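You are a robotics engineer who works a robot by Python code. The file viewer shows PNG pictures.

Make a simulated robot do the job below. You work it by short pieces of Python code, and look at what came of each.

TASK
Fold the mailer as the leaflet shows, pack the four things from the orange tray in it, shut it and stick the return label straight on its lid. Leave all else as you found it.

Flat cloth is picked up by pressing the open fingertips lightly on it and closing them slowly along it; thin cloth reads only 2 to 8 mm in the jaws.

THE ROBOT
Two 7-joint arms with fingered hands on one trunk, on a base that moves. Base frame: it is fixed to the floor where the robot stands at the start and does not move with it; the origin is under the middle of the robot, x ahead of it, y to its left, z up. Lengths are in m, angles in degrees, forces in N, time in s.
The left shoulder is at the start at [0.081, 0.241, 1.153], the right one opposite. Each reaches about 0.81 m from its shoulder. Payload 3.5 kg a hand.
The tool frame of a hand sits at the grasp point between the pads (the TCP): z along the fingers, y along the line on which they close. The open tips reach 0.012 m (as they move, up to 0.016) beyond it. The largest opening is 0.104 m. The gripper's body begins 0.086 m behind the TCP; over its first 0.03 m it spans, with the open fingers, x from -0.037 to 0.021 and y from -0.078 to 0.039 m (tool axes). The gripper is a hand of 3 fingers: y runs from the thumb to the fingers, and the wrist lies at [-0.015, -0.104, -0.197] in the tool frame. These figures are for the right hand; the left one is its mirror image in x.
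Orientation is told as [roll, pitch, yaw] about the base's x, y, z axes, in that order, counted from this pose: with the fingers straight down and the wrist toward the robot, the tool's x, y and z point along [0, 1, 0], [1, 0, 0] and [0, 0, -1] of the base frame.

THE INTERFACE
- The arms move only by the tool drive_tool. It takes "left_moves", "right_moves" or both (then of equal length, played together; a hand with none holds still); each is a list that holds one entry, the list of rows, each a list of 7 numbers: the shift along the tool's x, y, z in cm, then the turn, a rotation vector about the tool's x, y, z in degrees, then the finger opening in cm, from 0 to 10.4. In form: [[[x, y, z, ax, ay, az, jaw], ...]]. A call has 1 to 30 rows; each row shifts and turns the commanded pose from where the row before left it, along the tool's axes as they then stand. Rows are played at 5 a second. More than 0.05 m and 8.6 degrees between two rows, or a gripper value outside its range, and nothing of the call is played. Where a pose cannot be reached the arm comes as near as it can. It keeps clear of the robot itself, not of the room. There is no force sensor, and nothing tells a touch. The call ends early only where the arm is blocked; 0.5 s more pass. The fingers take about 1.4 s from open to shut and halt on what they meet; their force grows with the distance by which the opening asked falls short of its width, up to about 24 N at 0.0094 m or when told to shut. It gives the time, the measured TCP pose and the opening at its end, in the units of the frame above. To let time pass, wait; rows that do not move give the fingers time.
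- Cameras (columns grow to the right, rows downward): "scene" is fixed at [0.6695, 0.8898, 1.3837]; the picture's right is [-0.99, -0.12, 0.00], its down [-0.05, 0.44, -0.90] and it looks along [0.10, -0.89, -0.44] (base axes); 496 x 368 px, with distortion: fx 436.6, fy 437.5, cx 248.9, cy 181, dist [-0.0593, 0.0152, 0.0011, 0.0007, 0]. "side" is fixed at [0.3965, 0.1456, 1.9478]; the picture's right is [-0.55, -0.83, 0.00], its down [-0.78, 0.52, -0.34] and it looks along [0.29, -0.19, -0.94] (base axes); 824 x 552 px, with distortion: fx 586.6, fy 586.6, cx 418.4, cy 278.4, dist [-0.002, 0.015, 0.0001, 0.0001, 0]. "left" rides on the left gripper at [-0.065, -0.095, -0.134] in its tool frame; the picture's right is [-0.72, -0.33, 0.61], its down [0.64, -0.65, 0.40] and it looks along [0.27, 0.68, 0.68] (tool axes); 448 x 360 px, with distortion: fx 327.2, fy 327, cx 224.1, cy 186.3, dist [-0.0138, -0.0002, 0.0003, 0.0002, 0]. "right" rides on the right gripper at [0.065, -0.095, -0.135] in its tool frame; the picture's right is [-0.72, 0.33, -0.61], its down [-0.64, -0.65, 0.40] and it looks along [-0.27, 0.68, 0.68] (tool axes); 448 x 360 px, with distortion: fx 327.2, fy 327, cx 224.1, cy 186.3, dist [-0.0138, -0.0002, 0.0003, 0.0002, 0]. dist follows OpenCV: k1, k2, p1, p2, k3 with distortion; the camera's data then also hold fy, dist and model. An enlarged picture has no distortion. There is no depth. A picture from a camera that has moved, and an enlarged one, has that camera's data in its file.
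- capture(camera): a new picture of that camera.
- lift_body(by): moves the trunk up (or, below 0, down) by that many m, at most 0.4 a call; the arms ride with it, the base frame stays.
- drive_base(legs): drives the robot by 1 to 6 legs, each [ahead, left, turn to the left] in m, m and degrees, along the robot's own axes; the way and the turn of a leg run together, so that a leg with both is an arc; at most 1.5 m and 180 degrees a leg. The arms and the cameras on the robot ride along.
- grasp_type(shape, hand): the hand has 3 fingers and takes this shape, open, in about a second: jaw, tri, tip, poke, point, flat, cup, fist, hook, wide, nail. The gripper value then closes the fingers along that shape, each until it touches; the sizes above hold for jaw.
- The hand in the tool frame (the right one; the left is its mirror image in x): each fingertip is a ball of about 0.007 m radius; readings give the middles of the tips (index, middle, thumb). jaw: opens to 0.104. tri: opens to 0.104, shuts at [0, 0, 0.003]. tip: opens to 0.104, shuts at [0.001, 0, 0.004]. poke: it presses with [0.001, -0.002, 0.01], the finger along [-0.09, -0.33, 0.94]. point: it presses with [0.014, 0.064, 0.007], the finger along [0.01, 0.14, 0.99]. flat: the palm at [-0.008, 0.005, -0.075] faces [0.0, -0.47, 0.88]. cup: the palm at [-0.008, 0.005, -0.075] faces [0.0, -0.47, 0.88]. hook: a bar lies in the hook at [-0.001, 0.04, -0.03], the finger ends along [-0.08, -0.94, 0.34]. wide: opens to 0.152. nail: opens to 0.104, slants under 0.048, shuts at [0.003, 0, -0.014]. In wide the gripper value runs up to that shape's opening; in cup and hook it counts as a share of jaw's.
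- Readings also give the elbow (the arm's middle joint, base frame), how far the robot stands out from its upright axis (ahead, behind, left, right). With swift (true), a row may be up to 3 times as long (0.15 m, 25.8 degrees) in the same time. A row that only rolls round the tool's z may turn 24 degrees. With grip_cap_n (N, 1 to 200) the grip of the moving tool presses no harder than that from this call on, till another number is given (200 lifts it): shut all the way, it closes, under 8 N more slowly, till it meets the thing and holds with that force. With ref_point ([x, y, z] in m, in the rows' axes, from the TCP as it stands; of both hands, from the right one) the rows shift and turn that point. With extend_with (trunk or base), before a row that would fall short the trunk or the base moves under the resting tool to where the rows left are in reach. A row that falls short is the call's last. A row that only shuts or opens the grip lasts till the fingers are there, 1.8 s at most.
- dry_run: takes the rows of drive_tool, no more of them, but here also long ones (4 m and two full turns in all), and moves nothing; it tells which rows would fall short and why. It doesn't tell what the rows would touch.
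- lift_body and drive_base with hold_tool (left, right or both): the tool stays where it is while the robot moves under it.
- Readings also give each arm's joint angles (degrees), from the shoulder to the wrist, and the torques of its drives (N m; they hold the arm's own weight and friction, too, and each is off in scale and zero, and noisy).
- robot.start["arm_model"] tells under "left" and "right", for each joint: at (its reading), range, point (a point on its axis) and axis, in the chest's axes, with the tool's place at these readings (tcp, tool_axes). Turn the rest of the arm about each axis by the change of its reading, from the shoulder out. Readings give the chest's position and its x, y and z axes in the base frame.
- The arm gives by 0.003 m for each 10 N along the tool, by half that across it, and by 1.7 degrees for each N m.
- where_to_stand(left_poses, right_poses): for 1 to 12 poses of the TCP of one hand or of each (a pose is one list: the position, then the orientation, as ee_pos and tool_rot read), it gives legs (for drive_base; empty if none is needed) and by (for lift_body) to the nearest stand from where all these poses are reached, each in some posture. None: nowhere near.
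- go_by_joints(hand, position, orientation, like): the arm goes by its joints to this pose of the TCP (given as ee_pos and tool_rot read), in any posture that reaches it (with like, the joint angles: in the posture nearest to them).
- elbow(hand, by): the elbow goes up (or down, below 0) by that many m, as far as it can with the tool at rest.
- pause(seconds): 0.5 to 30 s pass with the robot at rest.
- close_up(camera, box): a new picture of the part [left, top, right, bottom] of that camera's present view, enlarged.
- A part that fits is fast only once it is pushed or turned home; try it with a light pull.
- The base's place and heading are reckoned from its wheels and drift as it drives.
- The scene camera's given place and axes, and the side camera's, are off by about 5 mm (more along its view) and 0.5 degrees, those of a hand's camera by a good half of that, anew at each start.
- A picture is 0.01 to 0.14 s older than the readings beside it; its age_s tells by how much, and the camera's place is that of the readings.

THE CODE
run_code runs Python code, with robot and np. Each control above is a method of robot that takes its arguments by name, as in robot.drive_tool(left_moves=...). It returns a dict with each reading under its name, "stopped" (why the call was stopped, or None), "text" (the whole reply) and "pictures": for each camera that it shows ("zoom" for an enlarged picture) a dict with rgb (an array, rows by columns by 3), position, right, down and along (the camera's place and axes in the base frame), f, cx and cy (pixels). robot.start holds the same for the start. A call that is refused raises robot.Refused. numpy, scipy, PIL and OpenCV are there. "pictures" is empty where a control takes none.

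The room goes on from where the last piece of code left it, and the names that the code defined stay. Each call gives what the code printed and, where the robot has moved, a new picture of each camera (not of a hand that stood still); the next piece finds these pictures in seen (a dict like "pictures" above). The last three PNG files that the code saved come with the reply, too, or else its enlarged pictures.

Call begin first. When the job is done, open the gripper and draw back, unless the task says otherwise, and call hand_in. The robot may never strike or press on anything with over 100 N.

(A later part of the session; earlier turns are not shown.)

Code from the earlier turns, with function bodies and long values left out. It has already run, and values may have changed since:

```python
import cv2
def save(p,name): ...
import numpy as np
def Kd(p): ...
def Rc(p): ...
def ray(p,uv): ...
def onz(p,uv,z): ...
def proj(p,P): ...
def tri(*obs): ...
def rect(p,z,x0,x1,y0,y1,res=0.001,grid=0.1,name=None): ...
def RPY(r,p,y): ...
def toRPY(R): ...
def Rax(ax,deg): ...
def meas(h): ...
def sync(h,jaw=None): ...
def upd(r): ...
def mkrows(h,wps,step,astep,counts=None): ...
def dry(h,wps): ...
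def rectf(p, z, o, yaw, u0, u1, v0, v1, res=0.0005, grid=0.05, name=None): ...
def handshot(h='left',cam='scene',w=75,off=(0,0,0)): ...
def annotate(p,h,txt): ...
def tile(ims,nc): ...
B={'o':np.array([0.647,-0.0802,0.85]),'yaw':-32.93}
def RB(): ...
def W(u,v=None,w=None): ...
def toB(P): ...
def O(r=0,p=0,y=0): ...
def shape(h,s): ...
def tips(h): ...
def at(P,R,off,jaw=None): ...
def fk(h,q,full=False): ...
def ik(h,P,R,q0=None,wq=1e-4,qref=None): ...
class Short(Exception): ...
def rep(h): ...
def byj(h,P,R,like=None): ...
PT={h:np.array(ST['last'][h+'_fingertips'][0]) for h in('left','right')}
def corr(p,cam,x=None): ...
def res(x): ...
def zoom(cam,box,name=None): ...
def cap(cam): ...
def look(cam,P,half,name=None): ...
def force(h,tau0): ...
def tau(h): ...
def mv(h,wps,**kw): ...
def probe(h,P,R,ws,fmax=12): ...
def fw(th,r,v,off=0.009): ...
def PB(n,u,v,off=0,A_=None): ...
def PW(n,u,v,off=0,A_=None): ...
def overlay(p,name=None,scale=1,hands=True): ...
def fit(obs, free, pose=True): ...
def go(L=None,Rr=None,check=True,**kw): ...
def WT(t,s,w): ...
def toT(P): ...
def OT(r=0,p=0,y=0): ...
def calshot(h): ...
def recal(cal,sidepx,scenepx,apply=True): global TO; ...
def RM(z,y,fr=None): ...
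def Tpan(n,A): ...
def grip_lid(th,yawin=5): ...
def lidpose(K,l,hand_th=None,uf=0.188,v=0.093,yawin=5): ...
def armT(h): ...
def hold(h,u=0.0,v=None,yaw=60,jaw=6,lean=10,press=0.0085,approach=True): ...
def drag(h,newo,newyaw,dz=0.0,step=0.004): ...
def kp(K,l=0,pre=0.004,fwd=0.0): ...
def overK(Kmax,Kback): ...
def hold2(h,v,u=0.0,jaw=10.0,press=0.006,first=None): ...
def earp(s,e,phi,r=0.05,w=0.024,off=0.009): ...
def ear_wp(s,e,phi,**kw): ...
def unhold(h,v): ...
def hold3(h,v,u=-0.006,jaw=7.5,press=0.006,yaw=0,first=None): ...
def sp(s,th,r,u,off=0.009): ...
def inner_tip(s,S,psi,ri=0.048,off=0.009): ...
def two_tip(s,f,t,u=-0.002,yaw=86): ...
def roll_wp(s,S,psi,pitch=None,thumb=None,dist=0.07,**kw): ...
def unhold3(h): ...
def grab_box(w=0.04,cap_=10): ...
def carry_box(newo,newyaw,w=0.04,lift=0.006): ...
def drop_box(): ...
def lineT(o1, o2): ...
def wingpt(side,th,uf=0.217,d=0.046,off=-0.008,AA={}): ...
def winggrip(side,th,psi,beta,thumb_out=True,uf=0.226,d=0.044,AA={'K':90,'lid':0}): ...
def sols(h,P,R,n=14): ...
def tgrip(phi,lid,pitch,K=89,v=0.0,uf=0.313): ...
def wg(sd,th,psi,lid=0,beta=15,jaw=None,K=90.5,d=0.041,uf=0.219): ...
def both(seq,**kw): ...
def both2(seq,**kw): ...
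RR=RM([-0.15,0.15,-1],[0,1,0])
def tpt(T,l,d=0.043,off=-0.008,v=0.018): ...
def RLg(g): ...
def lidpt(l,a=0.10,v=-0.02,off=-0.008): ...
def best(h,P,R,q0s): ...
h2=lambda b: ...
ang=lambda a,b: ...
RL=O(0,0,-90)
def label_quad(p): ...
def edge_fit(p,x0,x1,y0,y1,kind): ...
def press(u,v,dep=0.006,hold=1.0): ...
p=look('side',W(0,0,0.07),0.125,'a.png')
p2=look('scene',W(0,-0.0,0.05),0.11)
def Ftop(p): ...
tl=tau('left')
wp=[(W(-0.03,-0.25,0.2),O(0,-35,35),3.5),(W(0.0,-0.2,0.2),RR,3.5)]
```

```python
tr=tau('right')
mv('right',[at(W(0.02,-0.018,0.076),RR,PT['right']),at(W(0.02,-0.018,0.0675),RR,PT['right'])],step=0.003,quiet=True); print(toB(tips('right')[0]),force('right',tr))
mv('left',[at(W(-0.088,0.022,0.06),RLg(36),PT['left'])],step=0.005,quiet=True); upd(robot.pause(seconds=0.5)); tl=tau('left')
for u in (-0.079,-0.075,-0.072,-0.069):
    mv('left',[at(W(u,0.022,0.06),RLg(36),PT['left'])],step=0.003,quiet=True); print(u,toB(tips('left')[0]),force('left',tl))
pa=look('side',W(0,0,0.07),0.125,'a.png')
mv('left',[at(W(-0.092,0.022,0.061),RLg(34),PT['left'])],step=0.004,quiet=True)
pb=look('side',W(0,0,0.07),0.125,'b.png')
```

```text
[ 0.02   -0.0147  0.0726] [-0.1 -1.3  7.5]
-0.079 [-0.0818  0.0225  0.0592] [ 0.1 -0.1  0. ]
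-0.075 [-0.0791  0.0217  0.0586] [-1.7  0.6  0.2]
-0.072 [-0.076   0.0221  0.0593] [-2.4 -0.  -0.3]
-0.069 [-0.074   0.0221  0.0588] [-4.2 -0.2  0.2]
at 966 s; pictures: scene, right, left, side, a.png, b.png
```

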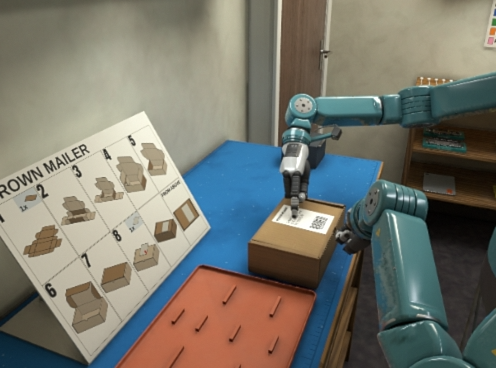

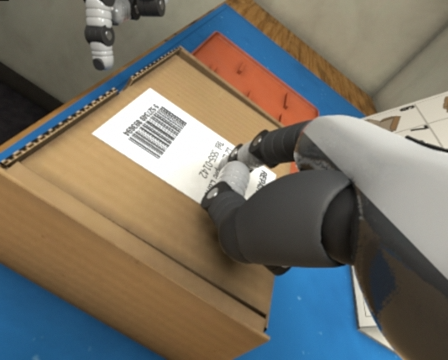

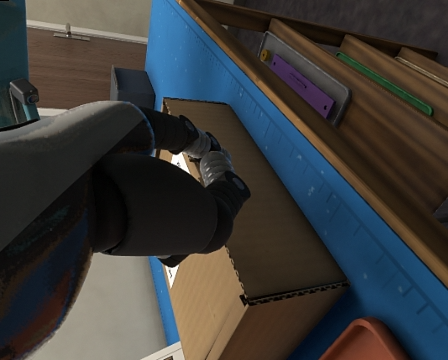

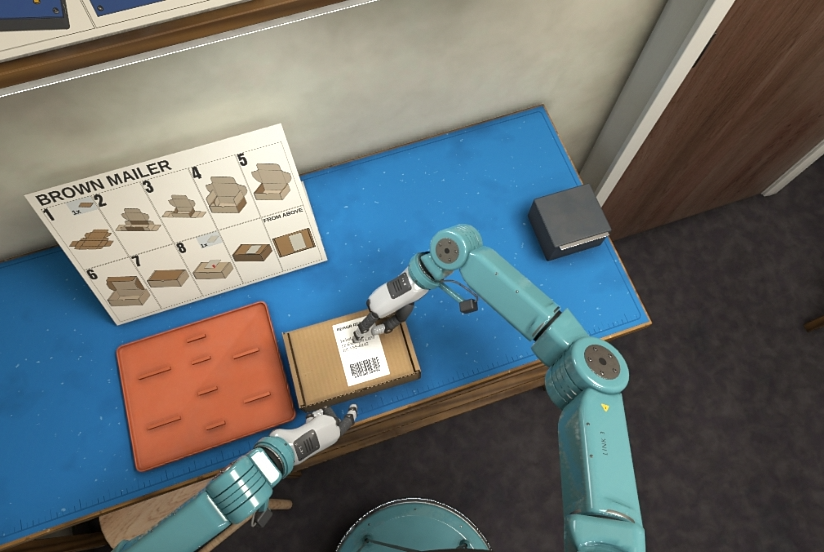

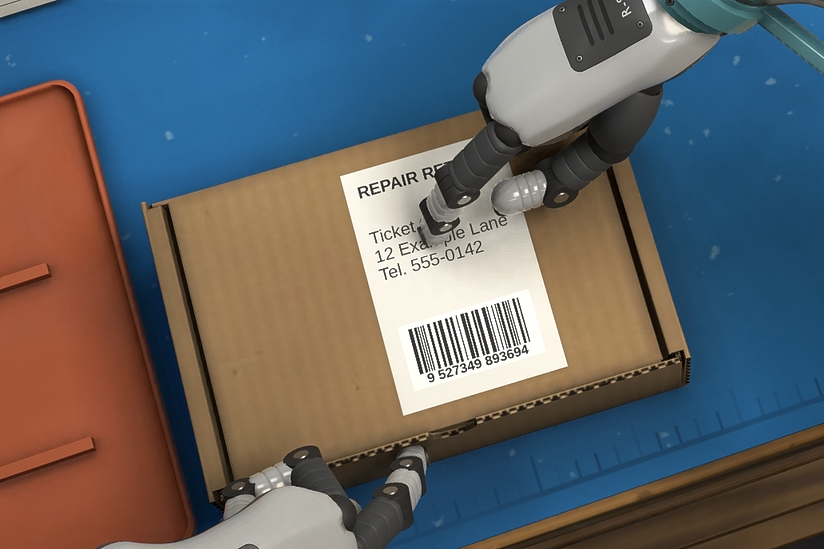

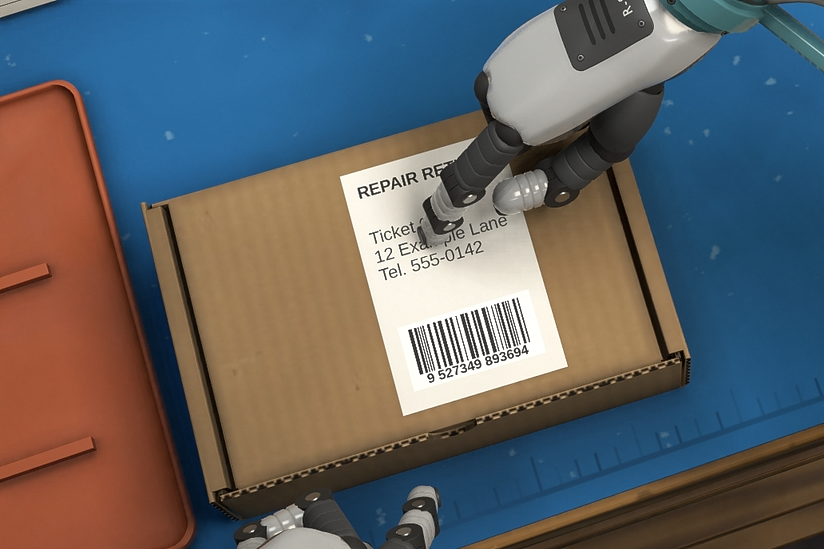

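```python
mv('right',[at(W(0.02,-0.018,0.09),RR,PT['right'])],step=0.005,quiet=True)
mv('right',[at(W(0.0,-0.04,0.15),RR,PT['right']),(W(-0.06,-0.3,0.22),O(0,0,70))],quiet=True)
mv('left',[at(W(-0.10,0.06,0.12),RLg(22),PT['left']),at(W(-0.08,0.2,0.17),RLg(8),PT['left']),(WT(-0.08,0.9,0.19),OT(0,15,-80))],quiet=True)
shape('left','jaw'); shape('right','jaw')
upd(robot.pause(seconds=10))
p=look('side',W(0,0,0.07),0.125,'a.png'); p2=look('scene',W(0,-0.0,0.05),0.11); save(cv2.resize(p2['rgb'],None,fx=2,fy=2,interpolation=cv2.INTER_CUBIC),'b.png')
print('label far edge',edge_fit(p,350,490,100,200,'label')); print('lid back edge',edge_fit(p,190,570,50,230,'lid'))
now=cap('side')['rgb']; st=robot.start['pictures']['side']['rgb'] if 'pictures' in robot.start else robot.start['side']['rgb']
save((now*0.5+st*0.5).astype(np.uint8),'c.png')
```

```text
label far edge (np.float64(-16.11), np.float64(1.0), array([0.0555, 0.0146, 0.068 ]), array([ 0.0539, -0.0516,  0.068 ]))
lid back edge (np.float64(-16.06), np.float64(1.0), array([0.0693, 0.0862, 0.068 ]), array([ 0.0651, -0.0937,  0.068 ]))
at 987 s; pictures: scene, right, left, side, a.png, b.png, c.png
```

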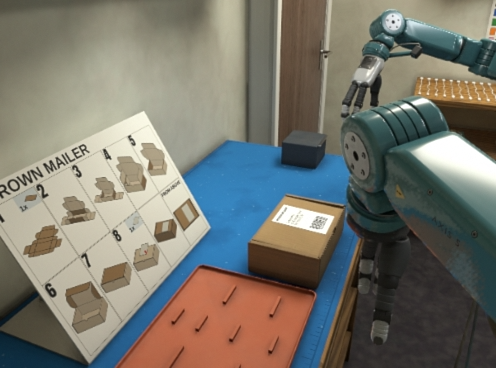

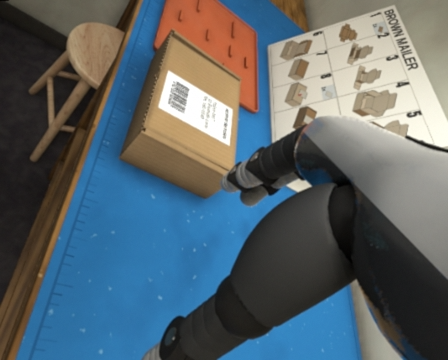

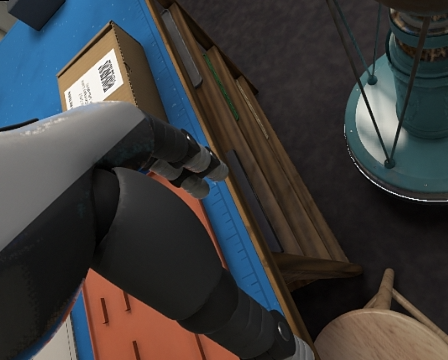

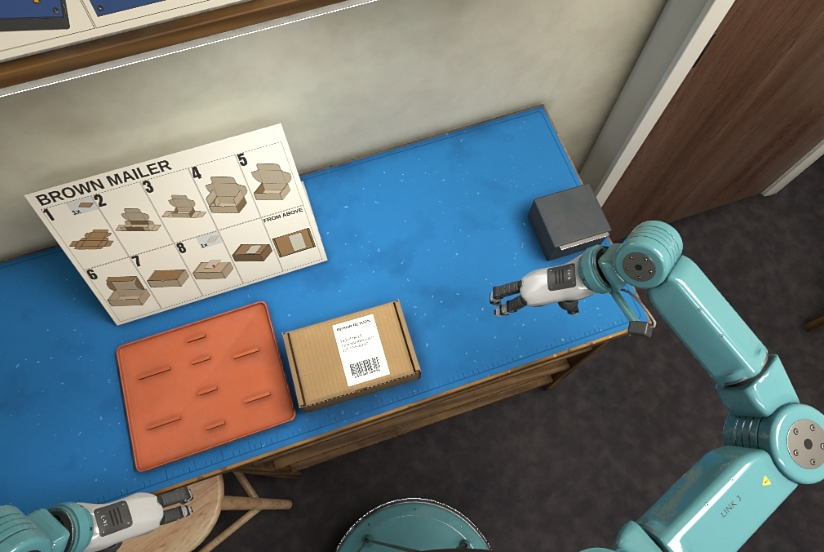

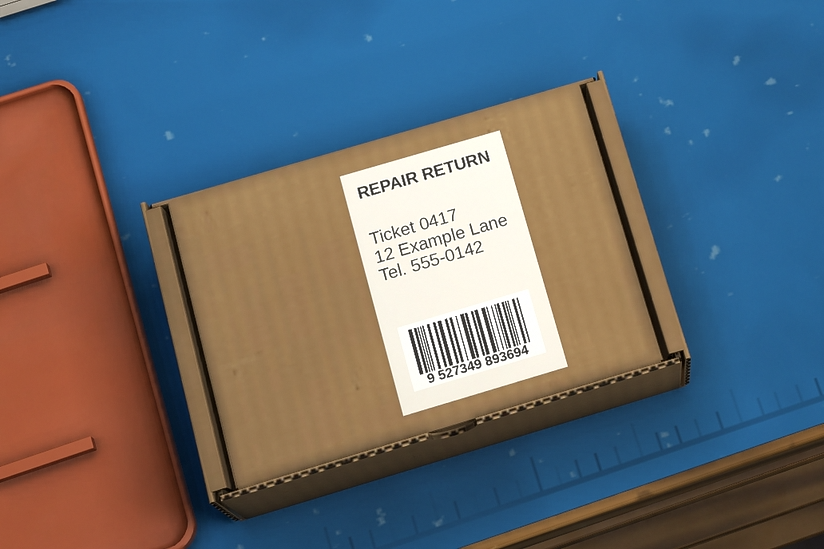

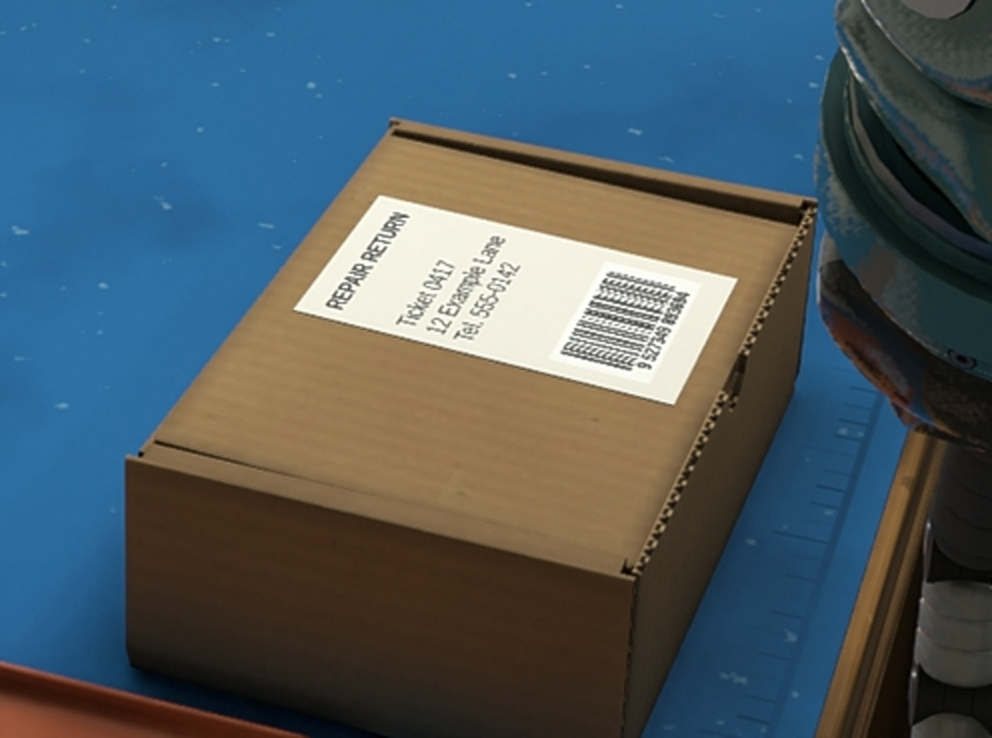

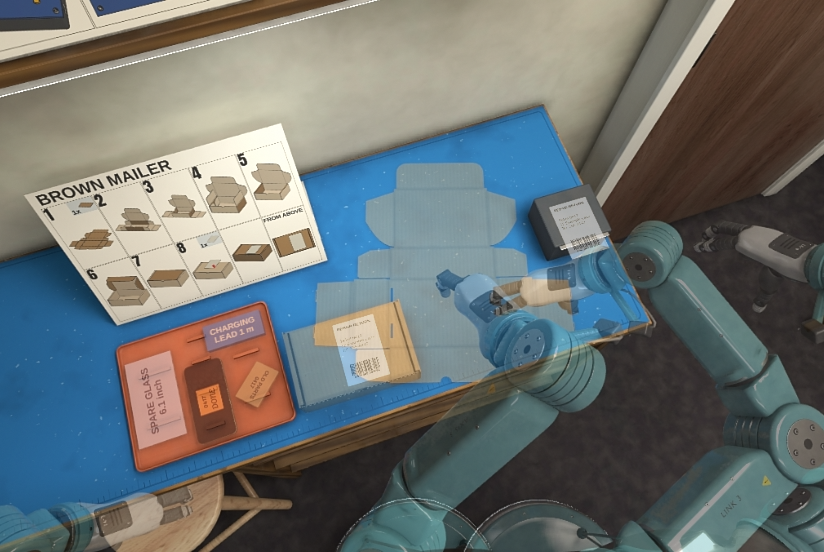

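Request:
hand_in()

```text
Handed in.
```

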